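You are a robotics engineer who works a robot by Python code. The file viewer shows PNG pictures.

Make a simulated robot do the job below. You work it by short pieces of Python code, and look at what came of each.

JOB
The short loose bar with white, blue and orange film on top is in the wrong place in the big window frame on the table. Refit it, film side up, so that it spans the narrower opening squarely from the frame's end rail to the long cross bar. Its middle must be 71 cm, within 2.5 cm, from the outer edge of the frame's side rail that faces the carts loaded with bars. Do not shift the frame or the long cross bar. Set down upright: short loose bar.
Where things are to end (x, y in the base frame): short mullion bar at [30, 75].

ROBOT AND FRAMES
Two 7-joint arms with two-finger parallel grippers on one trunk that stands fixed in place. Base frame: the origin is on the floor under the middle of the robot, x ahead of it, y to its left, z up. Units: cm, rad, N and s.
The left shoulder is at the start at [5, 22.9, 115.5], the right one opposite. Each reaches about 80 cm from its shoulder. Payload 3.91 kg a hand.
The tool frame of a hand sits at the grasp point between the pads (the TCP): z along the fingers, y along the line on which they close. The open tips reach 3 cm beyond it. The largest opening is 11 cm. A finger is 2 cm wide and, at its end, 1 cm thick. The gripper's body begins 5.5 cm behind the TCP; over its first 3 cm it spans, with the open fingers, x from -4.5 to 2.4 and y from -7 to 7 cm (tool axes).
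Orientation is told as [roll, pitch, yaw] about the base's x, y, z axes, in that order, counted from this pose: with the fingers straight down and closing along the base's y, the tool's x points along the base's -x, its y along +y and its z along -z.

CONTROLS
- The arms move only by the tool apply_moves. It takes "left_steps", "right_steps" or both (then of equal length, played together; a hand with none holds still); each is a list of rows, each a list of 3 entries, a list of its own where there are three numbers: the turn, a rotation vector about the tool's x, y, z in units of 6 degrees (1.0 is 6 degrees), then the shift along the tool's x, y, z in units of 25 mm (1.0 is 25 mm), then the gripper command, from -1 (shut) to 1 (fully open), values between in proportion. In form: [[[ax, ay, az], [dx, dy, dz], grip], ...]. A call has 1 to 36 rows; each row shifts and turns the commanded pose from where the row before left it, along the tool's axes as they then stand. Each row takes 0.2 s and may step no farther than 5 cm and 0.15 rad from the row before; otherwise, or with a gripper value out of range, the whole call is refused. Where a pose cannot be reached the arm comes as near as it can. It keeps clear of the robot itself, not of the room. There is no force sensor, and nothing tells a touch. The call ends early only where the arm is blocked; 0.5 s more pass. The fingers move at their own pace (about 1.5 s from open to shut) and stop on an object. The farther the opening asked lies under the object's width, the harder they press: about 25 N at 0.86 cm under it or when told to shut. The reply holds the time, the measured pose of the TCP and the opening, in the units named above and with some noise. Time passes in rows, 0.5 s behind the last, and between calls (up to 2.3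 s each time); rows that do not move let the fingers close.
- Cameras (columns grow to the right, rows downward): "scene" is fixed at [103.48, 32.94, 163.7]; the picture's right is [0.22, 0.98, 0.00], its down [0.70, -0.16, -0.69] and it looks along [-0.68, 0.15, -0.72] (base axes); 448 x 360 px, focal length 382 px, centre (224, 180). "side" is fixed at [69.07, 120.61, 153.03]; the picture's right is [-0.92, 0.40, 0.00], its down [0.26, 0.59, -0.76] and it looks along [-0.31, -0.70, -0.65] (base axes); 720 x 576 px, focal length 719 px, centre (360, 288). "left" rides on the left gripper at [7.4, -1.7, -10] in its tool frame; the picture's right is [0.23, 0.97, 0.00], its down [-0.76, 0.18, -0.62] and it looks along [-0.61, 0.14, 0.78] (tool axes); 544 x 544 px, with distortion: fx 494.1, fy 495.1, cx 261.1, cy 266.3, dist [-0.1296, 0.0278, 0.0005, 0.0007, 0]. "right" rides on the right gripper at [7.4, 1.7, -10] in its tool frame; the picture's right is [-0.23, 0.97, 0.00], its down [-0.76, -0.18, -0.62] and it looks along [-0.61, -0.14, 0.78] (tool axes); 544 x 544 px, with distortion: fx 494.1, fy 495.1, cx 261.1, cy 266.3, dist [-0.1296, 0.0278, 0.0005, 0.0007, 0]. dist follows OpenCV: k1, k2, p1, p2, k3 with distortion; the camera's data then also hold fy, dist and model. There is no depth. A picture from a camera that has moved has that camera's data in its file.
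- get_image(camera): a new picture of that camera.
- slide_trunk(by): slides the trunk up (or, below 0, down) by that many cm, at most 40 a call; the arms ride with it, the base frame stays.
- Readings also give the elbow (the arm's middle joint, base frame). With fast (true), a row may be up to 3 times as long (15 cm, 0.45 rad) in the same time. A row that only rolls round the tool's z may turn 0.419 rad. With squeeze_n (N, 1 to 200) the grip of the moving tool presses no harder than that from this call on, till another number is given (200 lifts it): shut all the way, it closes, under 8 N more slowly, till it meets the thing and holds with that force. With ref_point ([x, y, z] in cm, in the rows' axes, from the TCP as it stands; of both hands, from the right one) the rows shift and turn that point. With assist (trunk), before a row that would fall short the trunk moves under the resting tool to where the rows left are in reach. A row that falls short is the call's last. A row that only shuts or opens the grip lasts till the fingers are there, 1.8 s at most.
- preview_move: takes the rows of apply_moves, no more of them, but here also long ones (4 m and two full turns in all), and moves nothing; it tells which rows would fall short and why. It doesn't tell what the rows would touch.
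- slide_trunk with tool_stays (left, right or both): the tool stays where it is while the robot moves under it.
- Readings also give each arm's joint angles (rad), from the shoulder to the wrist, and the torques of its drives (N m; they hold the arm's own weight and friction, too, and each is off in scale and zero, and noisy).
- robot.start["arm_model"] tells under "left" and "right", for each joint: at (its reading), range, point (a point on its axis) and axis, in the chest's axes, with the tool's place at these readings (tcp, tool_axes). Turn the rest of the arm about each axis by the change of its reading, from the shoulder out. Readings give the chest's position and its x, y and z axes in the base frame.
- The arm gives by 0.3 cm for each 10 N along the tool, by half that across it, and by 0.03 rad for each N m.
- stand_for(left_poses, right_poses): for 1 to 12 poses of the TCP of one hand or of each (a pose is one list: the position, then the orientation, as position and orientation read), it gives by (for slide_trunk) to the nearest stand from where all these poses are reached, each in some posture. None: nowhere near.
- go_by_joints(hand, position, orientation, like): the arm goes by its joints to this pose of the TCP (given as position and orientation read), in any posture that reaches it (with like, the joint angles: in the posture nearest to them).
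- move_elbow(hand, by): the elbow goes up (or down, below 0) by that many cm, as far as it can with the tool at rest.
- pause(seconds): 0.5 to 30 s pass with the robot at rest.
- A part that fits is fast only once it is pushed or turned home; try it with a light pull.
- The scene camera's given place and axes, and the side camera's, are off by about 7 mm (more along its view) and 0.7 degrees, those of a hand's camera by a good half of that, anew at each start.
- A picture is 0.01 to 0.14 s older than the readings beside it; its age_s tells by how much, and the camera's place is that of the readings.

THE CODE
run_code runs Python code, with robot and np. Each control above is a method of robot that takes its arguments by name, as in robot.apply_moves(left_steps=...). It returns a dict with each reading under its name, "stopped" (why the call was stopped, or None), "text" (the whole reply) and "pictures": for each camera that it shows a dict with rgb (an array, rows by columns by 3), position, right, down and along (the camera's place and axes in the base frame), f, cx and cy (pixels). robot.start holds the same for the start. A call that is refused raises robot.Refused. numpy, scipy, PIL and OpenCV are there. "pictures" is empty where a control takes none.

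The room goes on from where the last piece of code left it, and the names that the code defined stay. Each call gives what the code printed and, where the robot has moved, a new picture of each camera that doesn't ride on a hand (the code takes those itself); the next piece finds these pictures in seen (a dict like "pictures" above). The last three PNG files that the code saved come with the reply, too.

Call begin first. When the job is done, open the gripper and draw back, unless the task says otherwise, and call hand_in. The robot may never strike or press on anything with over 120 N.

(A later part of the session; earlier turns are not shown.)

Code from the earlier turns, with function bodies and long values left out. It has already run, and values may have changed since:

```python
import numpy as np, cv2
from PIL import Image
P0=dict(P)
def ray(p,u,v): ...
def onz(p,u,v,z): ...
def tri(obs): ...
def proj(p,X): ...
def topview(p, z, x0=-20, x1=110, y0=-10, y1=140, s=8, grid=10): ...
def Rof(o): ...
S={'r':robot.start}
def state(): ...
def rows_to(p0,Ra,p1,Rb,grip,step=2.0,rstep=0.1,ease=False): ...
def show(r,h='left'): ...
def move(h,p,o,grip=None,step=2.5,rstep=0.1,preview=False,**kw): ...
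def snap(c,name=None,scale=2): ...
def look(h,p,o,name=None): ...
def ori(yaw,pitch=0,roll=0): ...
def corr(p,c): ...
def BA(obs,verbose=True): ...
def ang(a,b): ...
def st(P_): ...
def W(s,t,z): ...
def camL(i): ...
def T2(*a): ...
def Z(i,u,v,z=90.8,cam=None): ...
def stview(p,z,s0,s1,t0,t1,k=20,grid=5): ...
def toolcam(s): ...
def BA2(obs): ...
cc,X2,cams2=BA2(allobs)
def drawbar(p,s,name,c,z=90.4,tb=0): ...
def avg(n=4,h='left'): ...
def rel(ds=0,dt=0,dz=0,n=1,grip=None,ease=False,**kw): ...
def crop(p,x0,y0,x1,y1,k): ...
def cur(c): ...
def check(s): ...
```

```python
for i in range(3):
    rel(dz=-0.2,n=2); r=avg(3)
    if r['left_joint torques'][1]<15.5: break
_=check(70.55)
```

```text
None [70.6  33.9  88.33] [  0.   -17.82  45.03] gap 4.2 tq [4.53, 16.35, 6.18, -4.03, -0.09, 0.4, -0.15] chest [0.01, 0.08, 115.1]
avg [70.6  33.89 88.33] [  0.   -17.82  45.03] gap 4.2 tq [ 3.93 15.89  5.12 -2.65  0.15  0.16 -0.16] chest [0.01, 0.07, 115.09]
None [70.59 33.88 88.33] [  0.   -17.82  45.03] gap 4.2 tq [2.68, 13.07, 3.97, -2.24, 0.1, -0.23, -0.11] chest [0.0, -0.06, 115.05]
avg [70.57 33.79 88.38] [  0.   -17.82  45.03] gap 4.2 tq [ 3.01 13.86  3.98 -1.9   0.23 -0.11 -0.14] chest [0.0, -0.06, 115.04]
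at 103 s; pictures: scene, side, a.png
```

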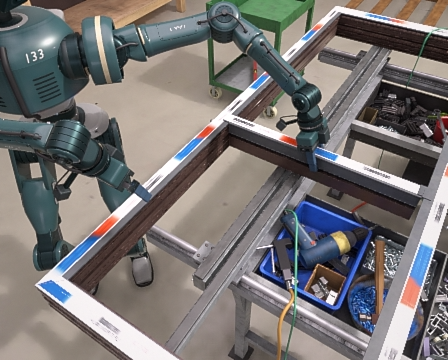

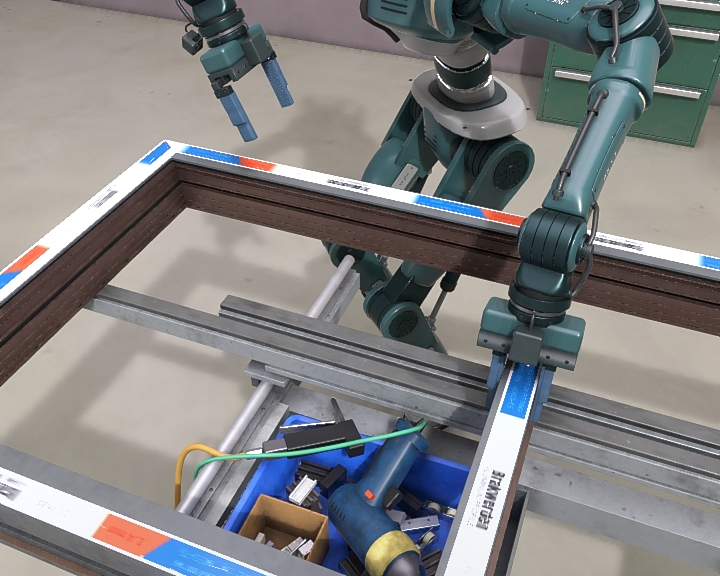

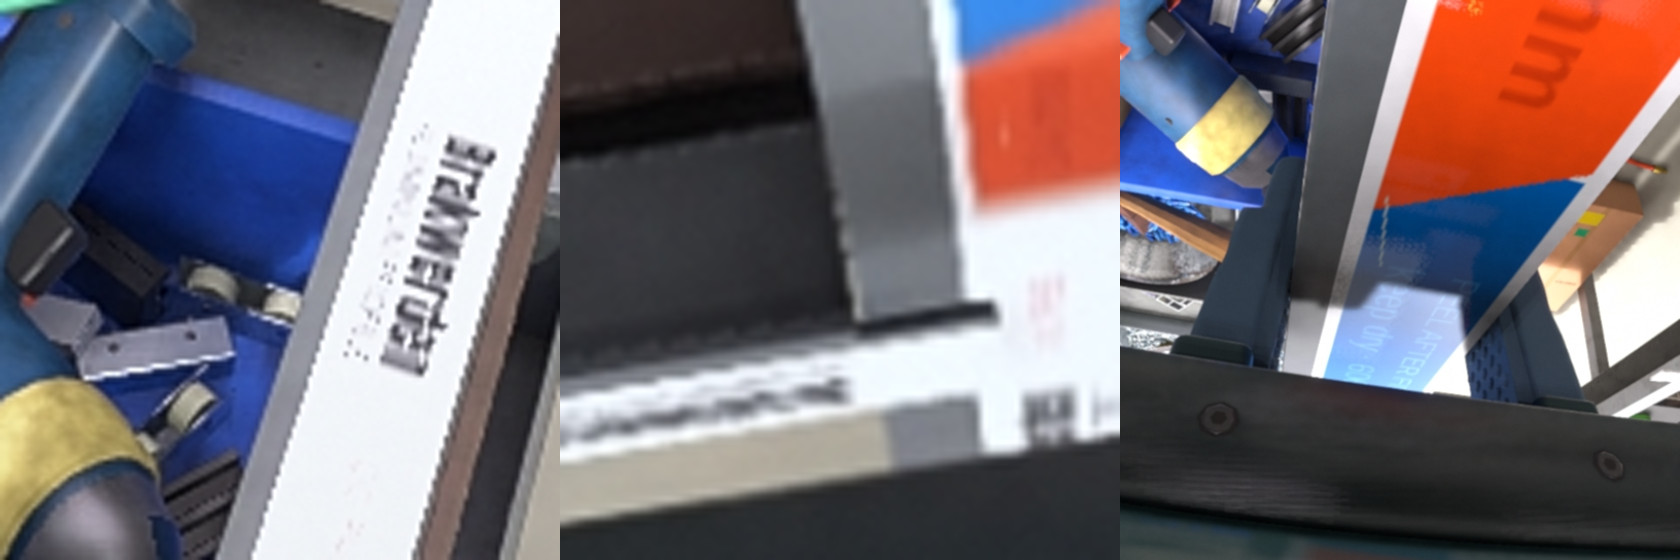

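```python
rel(grip=-0.1,n=3)
rel(grip=0.6)
rel(dz=13,n=12,ease=True)
avg(2)
p=snap('left'); drawbar(p,70.55,'a.png',cc['L'])
```

```text
None [70.47 33.69 87.93] [  0.   -17.82  45.03] gap 4.98 tq [3.23, 14.84, 4.48, -3.24, -0.06, 0.41, -0.12] chest [0.0, -0.07, 115.04]
None [70.48 33.68 87.92] [  0.   -17.82  45.03] gap 8.8 tq [3.77, 15.26, 4.7, -3.0, -0.05, 0.34, -0.15] chest [0.0, -0.07, 115.04]
None [ 70.46  33.81 100.93] [  0.   -17.88  45.03] gap 8.8 tq [3.24, 14.87, 5.31, -3.14, -0.03, 0.22, -0.17] chest [0.0, -0.07, 115.04]
avg [ 70.45  33.81 100.9 ] [  0.   -17.85  45.03] gap 8.8 tq [ 2.95 14.04  5.3  -2.9  -0.1   0.3  -0.13] chest [0.0, -0.07, 115.04]
shot 26 left [ 23.22  67.03 108.13]
at 109 s; pictures: scene, side, a.png
```

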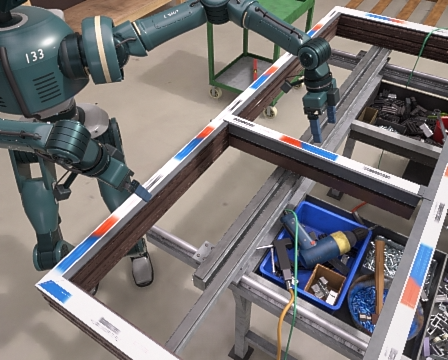

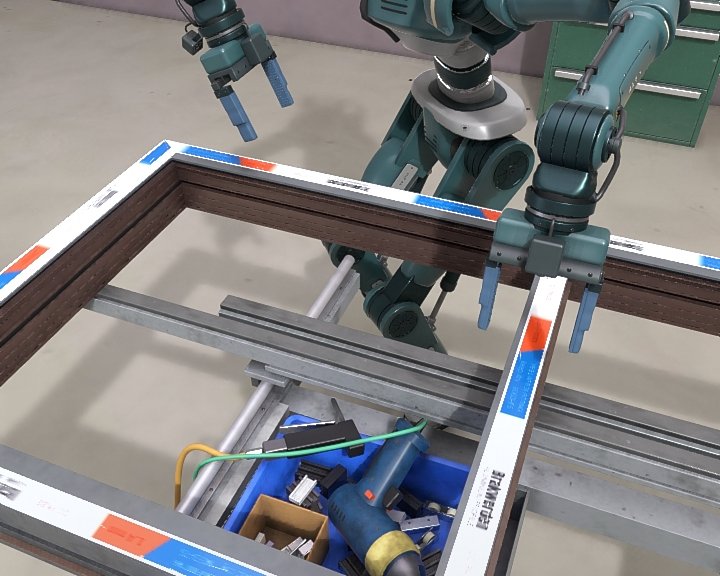

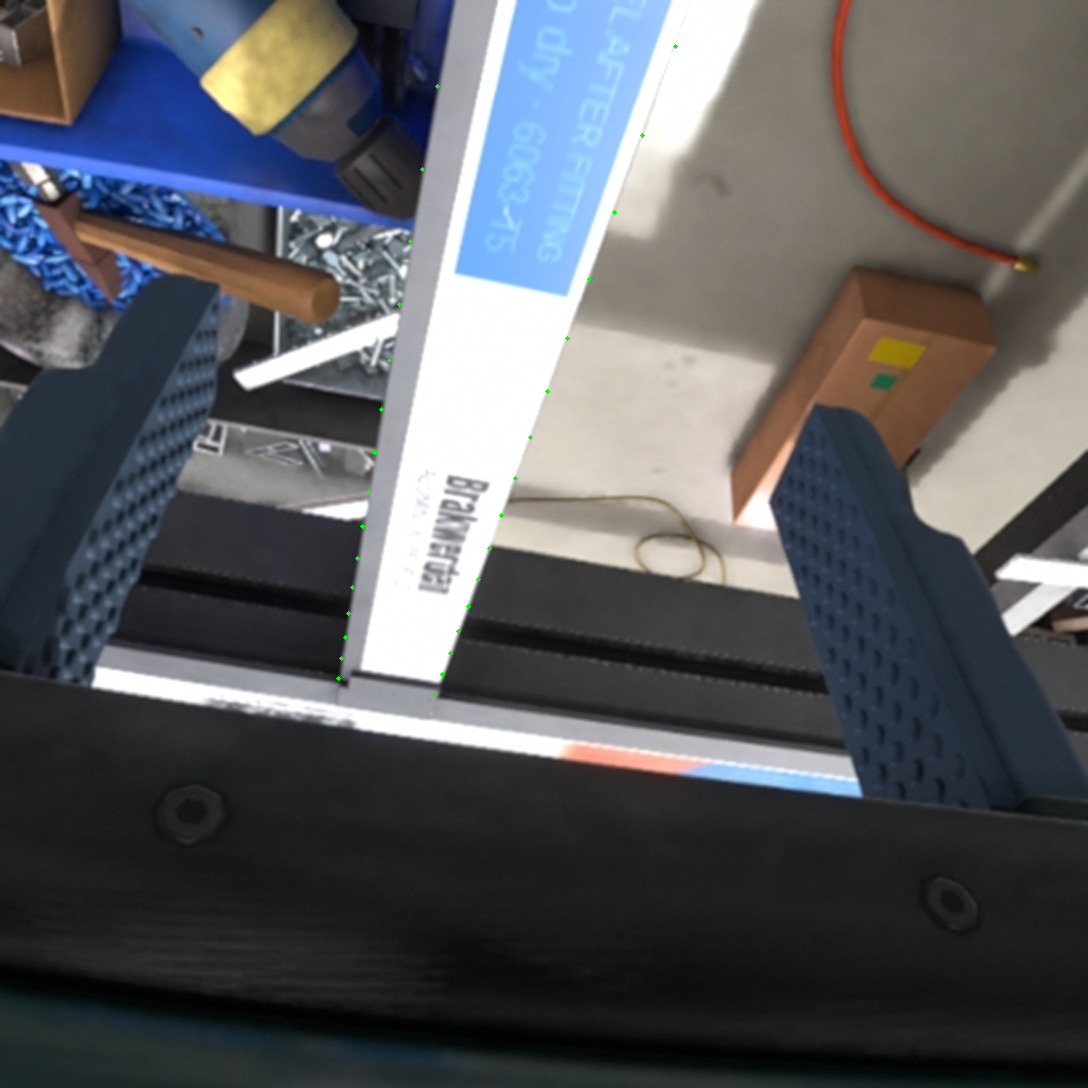

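```python
move('left',W(74,16,106),ori(10,0,0),grip=1)
p=look('left',W(78,11,106),ori(-46,0,0))
Image.fromarray(stview(corr(p,cc['L']),90.3,58,82,-3,25,30)).save('a.png')
move('left',[20,46,114],ori(0,0,0))
move('right',[40,5,112],ori(60,-5,0))
move('right',[36,-12,112],ori(0,0,0))
S['r']=robot.pause(seconds=2)
ps,pc=cur('side'),cur('scene')
def shift(a,b,x0,y0,x1,y1):
    A=cv2.cvtColor(a['rgb'][y0:y1,x0:x1],cv2.COLOR_RGB2GRAY).astype(np.float32);B=cv2.cvtColor(b['rgb'][y0:y1,x0:x1],cv2.COLOR_RGB2GRAY).astype(np.float32)
    return cv2.findTransformECC(A,B,np.eye(2,3,dtype=np.float32),cv2.MOTION_TRANSLATION)[1][:,2].round(2)
print('px shift: frame corner',shift(P0['side'],ps,130,130,290,190),'cross bar',shift(P0['side'],ps,0,470,150,570),'far corner',shift(P0['scene'],pc,315,0,420,40),'cross bar',shift(P0['scene'],pc,405,270,440,330))
Image.fromarray(stview(pc,90.2,-8,100,-8,75,9)).save('b.png')
print('side cam: bar blue end before/after',st(onz(P0['side'],300,353,90.4)),st(onz(ps,513,415,90.4)),'corner',st(onz(ps,165,140,90)))
```

```text
None t 111.5 [13.95, 65.27, 106.15] [-0.001, 0.001, 0.175] gap 10.99 
 q [0.764, 2.353, -1.134, 1.646, 2.098, -1.361, -0.464] tq [-1.79, 9.58, 5.14, -3.87, 0.04, -0.11, -0.16] el [-8.81, 46.13, 130.42] chest [-0.13, -0.06, 115.05]
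None t 113.8 [7.54, 64.28, 105.93] [0.002, -0.002, -0.803] gap 10.99 
 q [1.023, 2.463, -1.271, 1.731, 1.977, -1.443, -1.496] tq [-3.81, 6.54, 5.93, -2.9, -0.13, -0.03, -0.19] el [-14.16, 44.01, 127.58] chest [-0.01, -0.11, 115.18]
shot 27 left [  1.22  68.45 115.95]
None t 116.7 [20.1, 45.8, 113.86] [0.001, 0.002, -0.002] gap 10.99 
 q [0.871, 2.339, -0.597, 2.142, 2.187, -1.644, 0.059] tq [-0.22, 6.42, 4.19, -4.4, 0.0, 0.13, -0.15] el [-9.74, 45.9, 129.64] chest [-0.01, 0.09, 115.09]
None t 120.0 [39.92, 5.02, 112.26] [-0.001, -0.093, 1.044] gap 11.01 
 q [2.155, 0.147, -1.735, 1.571, 2.117, -1.426, 0.319] tq [13.49, 2.99, 5.62, -3.5, 0.08, 0.06, -0.05] el [31.03, -25.38, 131.71] chest [0.03, 0.08, 114.97]
None t 122.7 [36.09, -12.02, 112.09] [-0.002, 0.0, 0.0] gap 11.01 
 q [2.405, 0.604, -1.991, 1.986, 2.224, -1.426, 1.185] tq [11.03, -0.51, 5.0, -3.82, 0.01, -0.19, -0.16] el [23.5, -38.98, 134.09] chest [0.02, 0.1, 114.98]
px shift: frame corner [-0.04  0.02] cross bar [-0.03  0.02] far corner [-0. -0.] cross bar [-0.03  0.02]
side cam: bar blue end before/after [45.26 39.59 90.4 ] [71.42 39.76 90.4 ] corner [ 0.28 -0.25 90.  ]
at 125 s; pictures: scene, side, a.png, b.png
```

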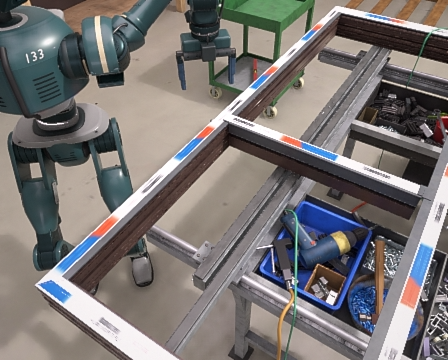

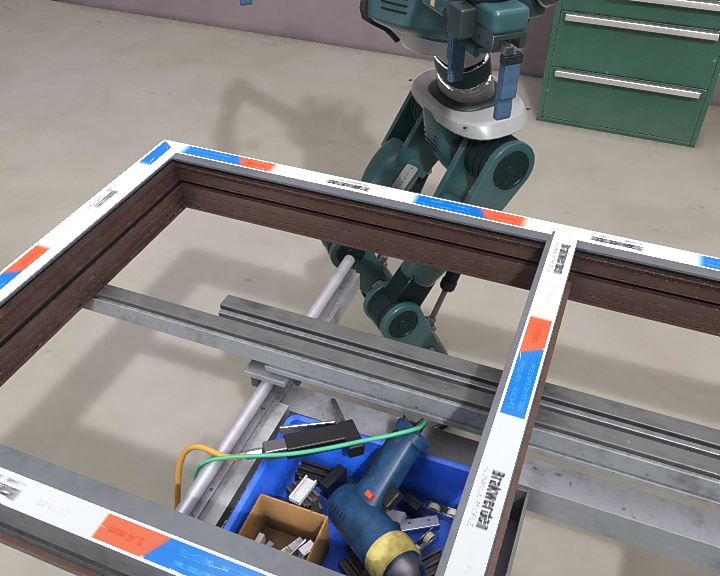

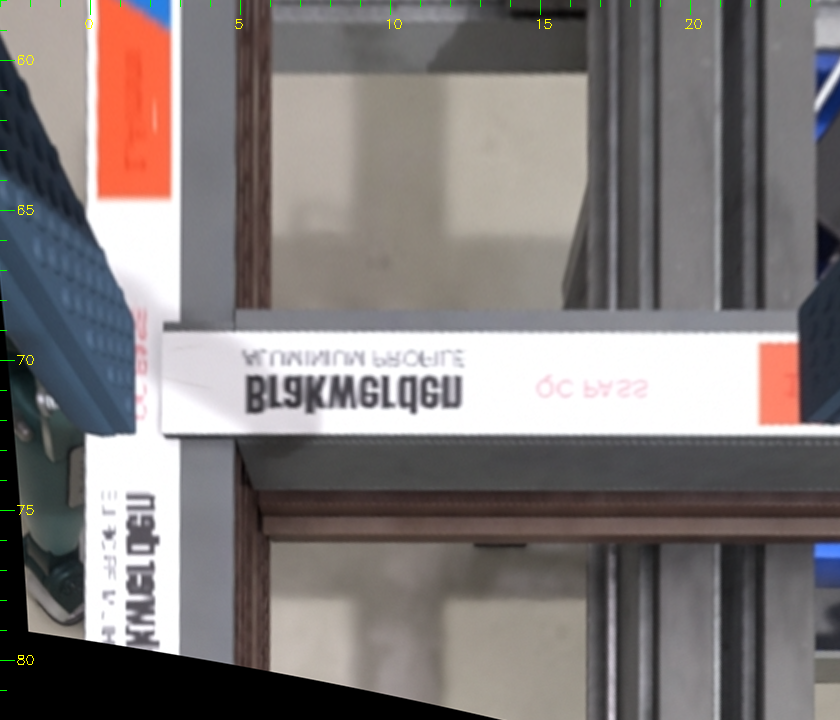

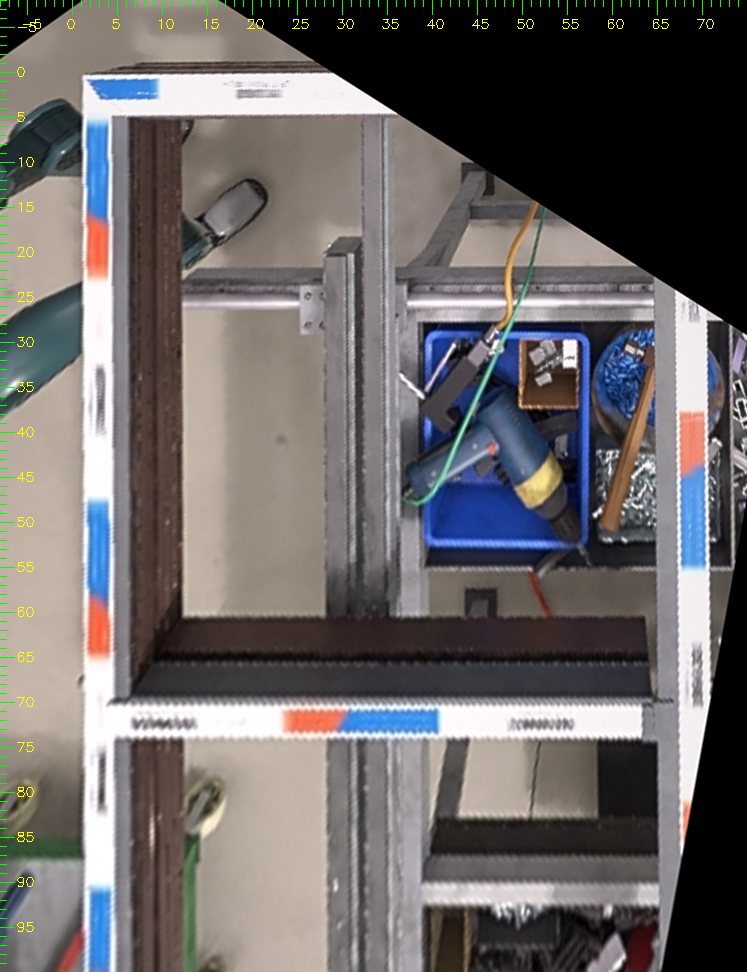

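Request:
hand_in()

```text
Handed in.
```

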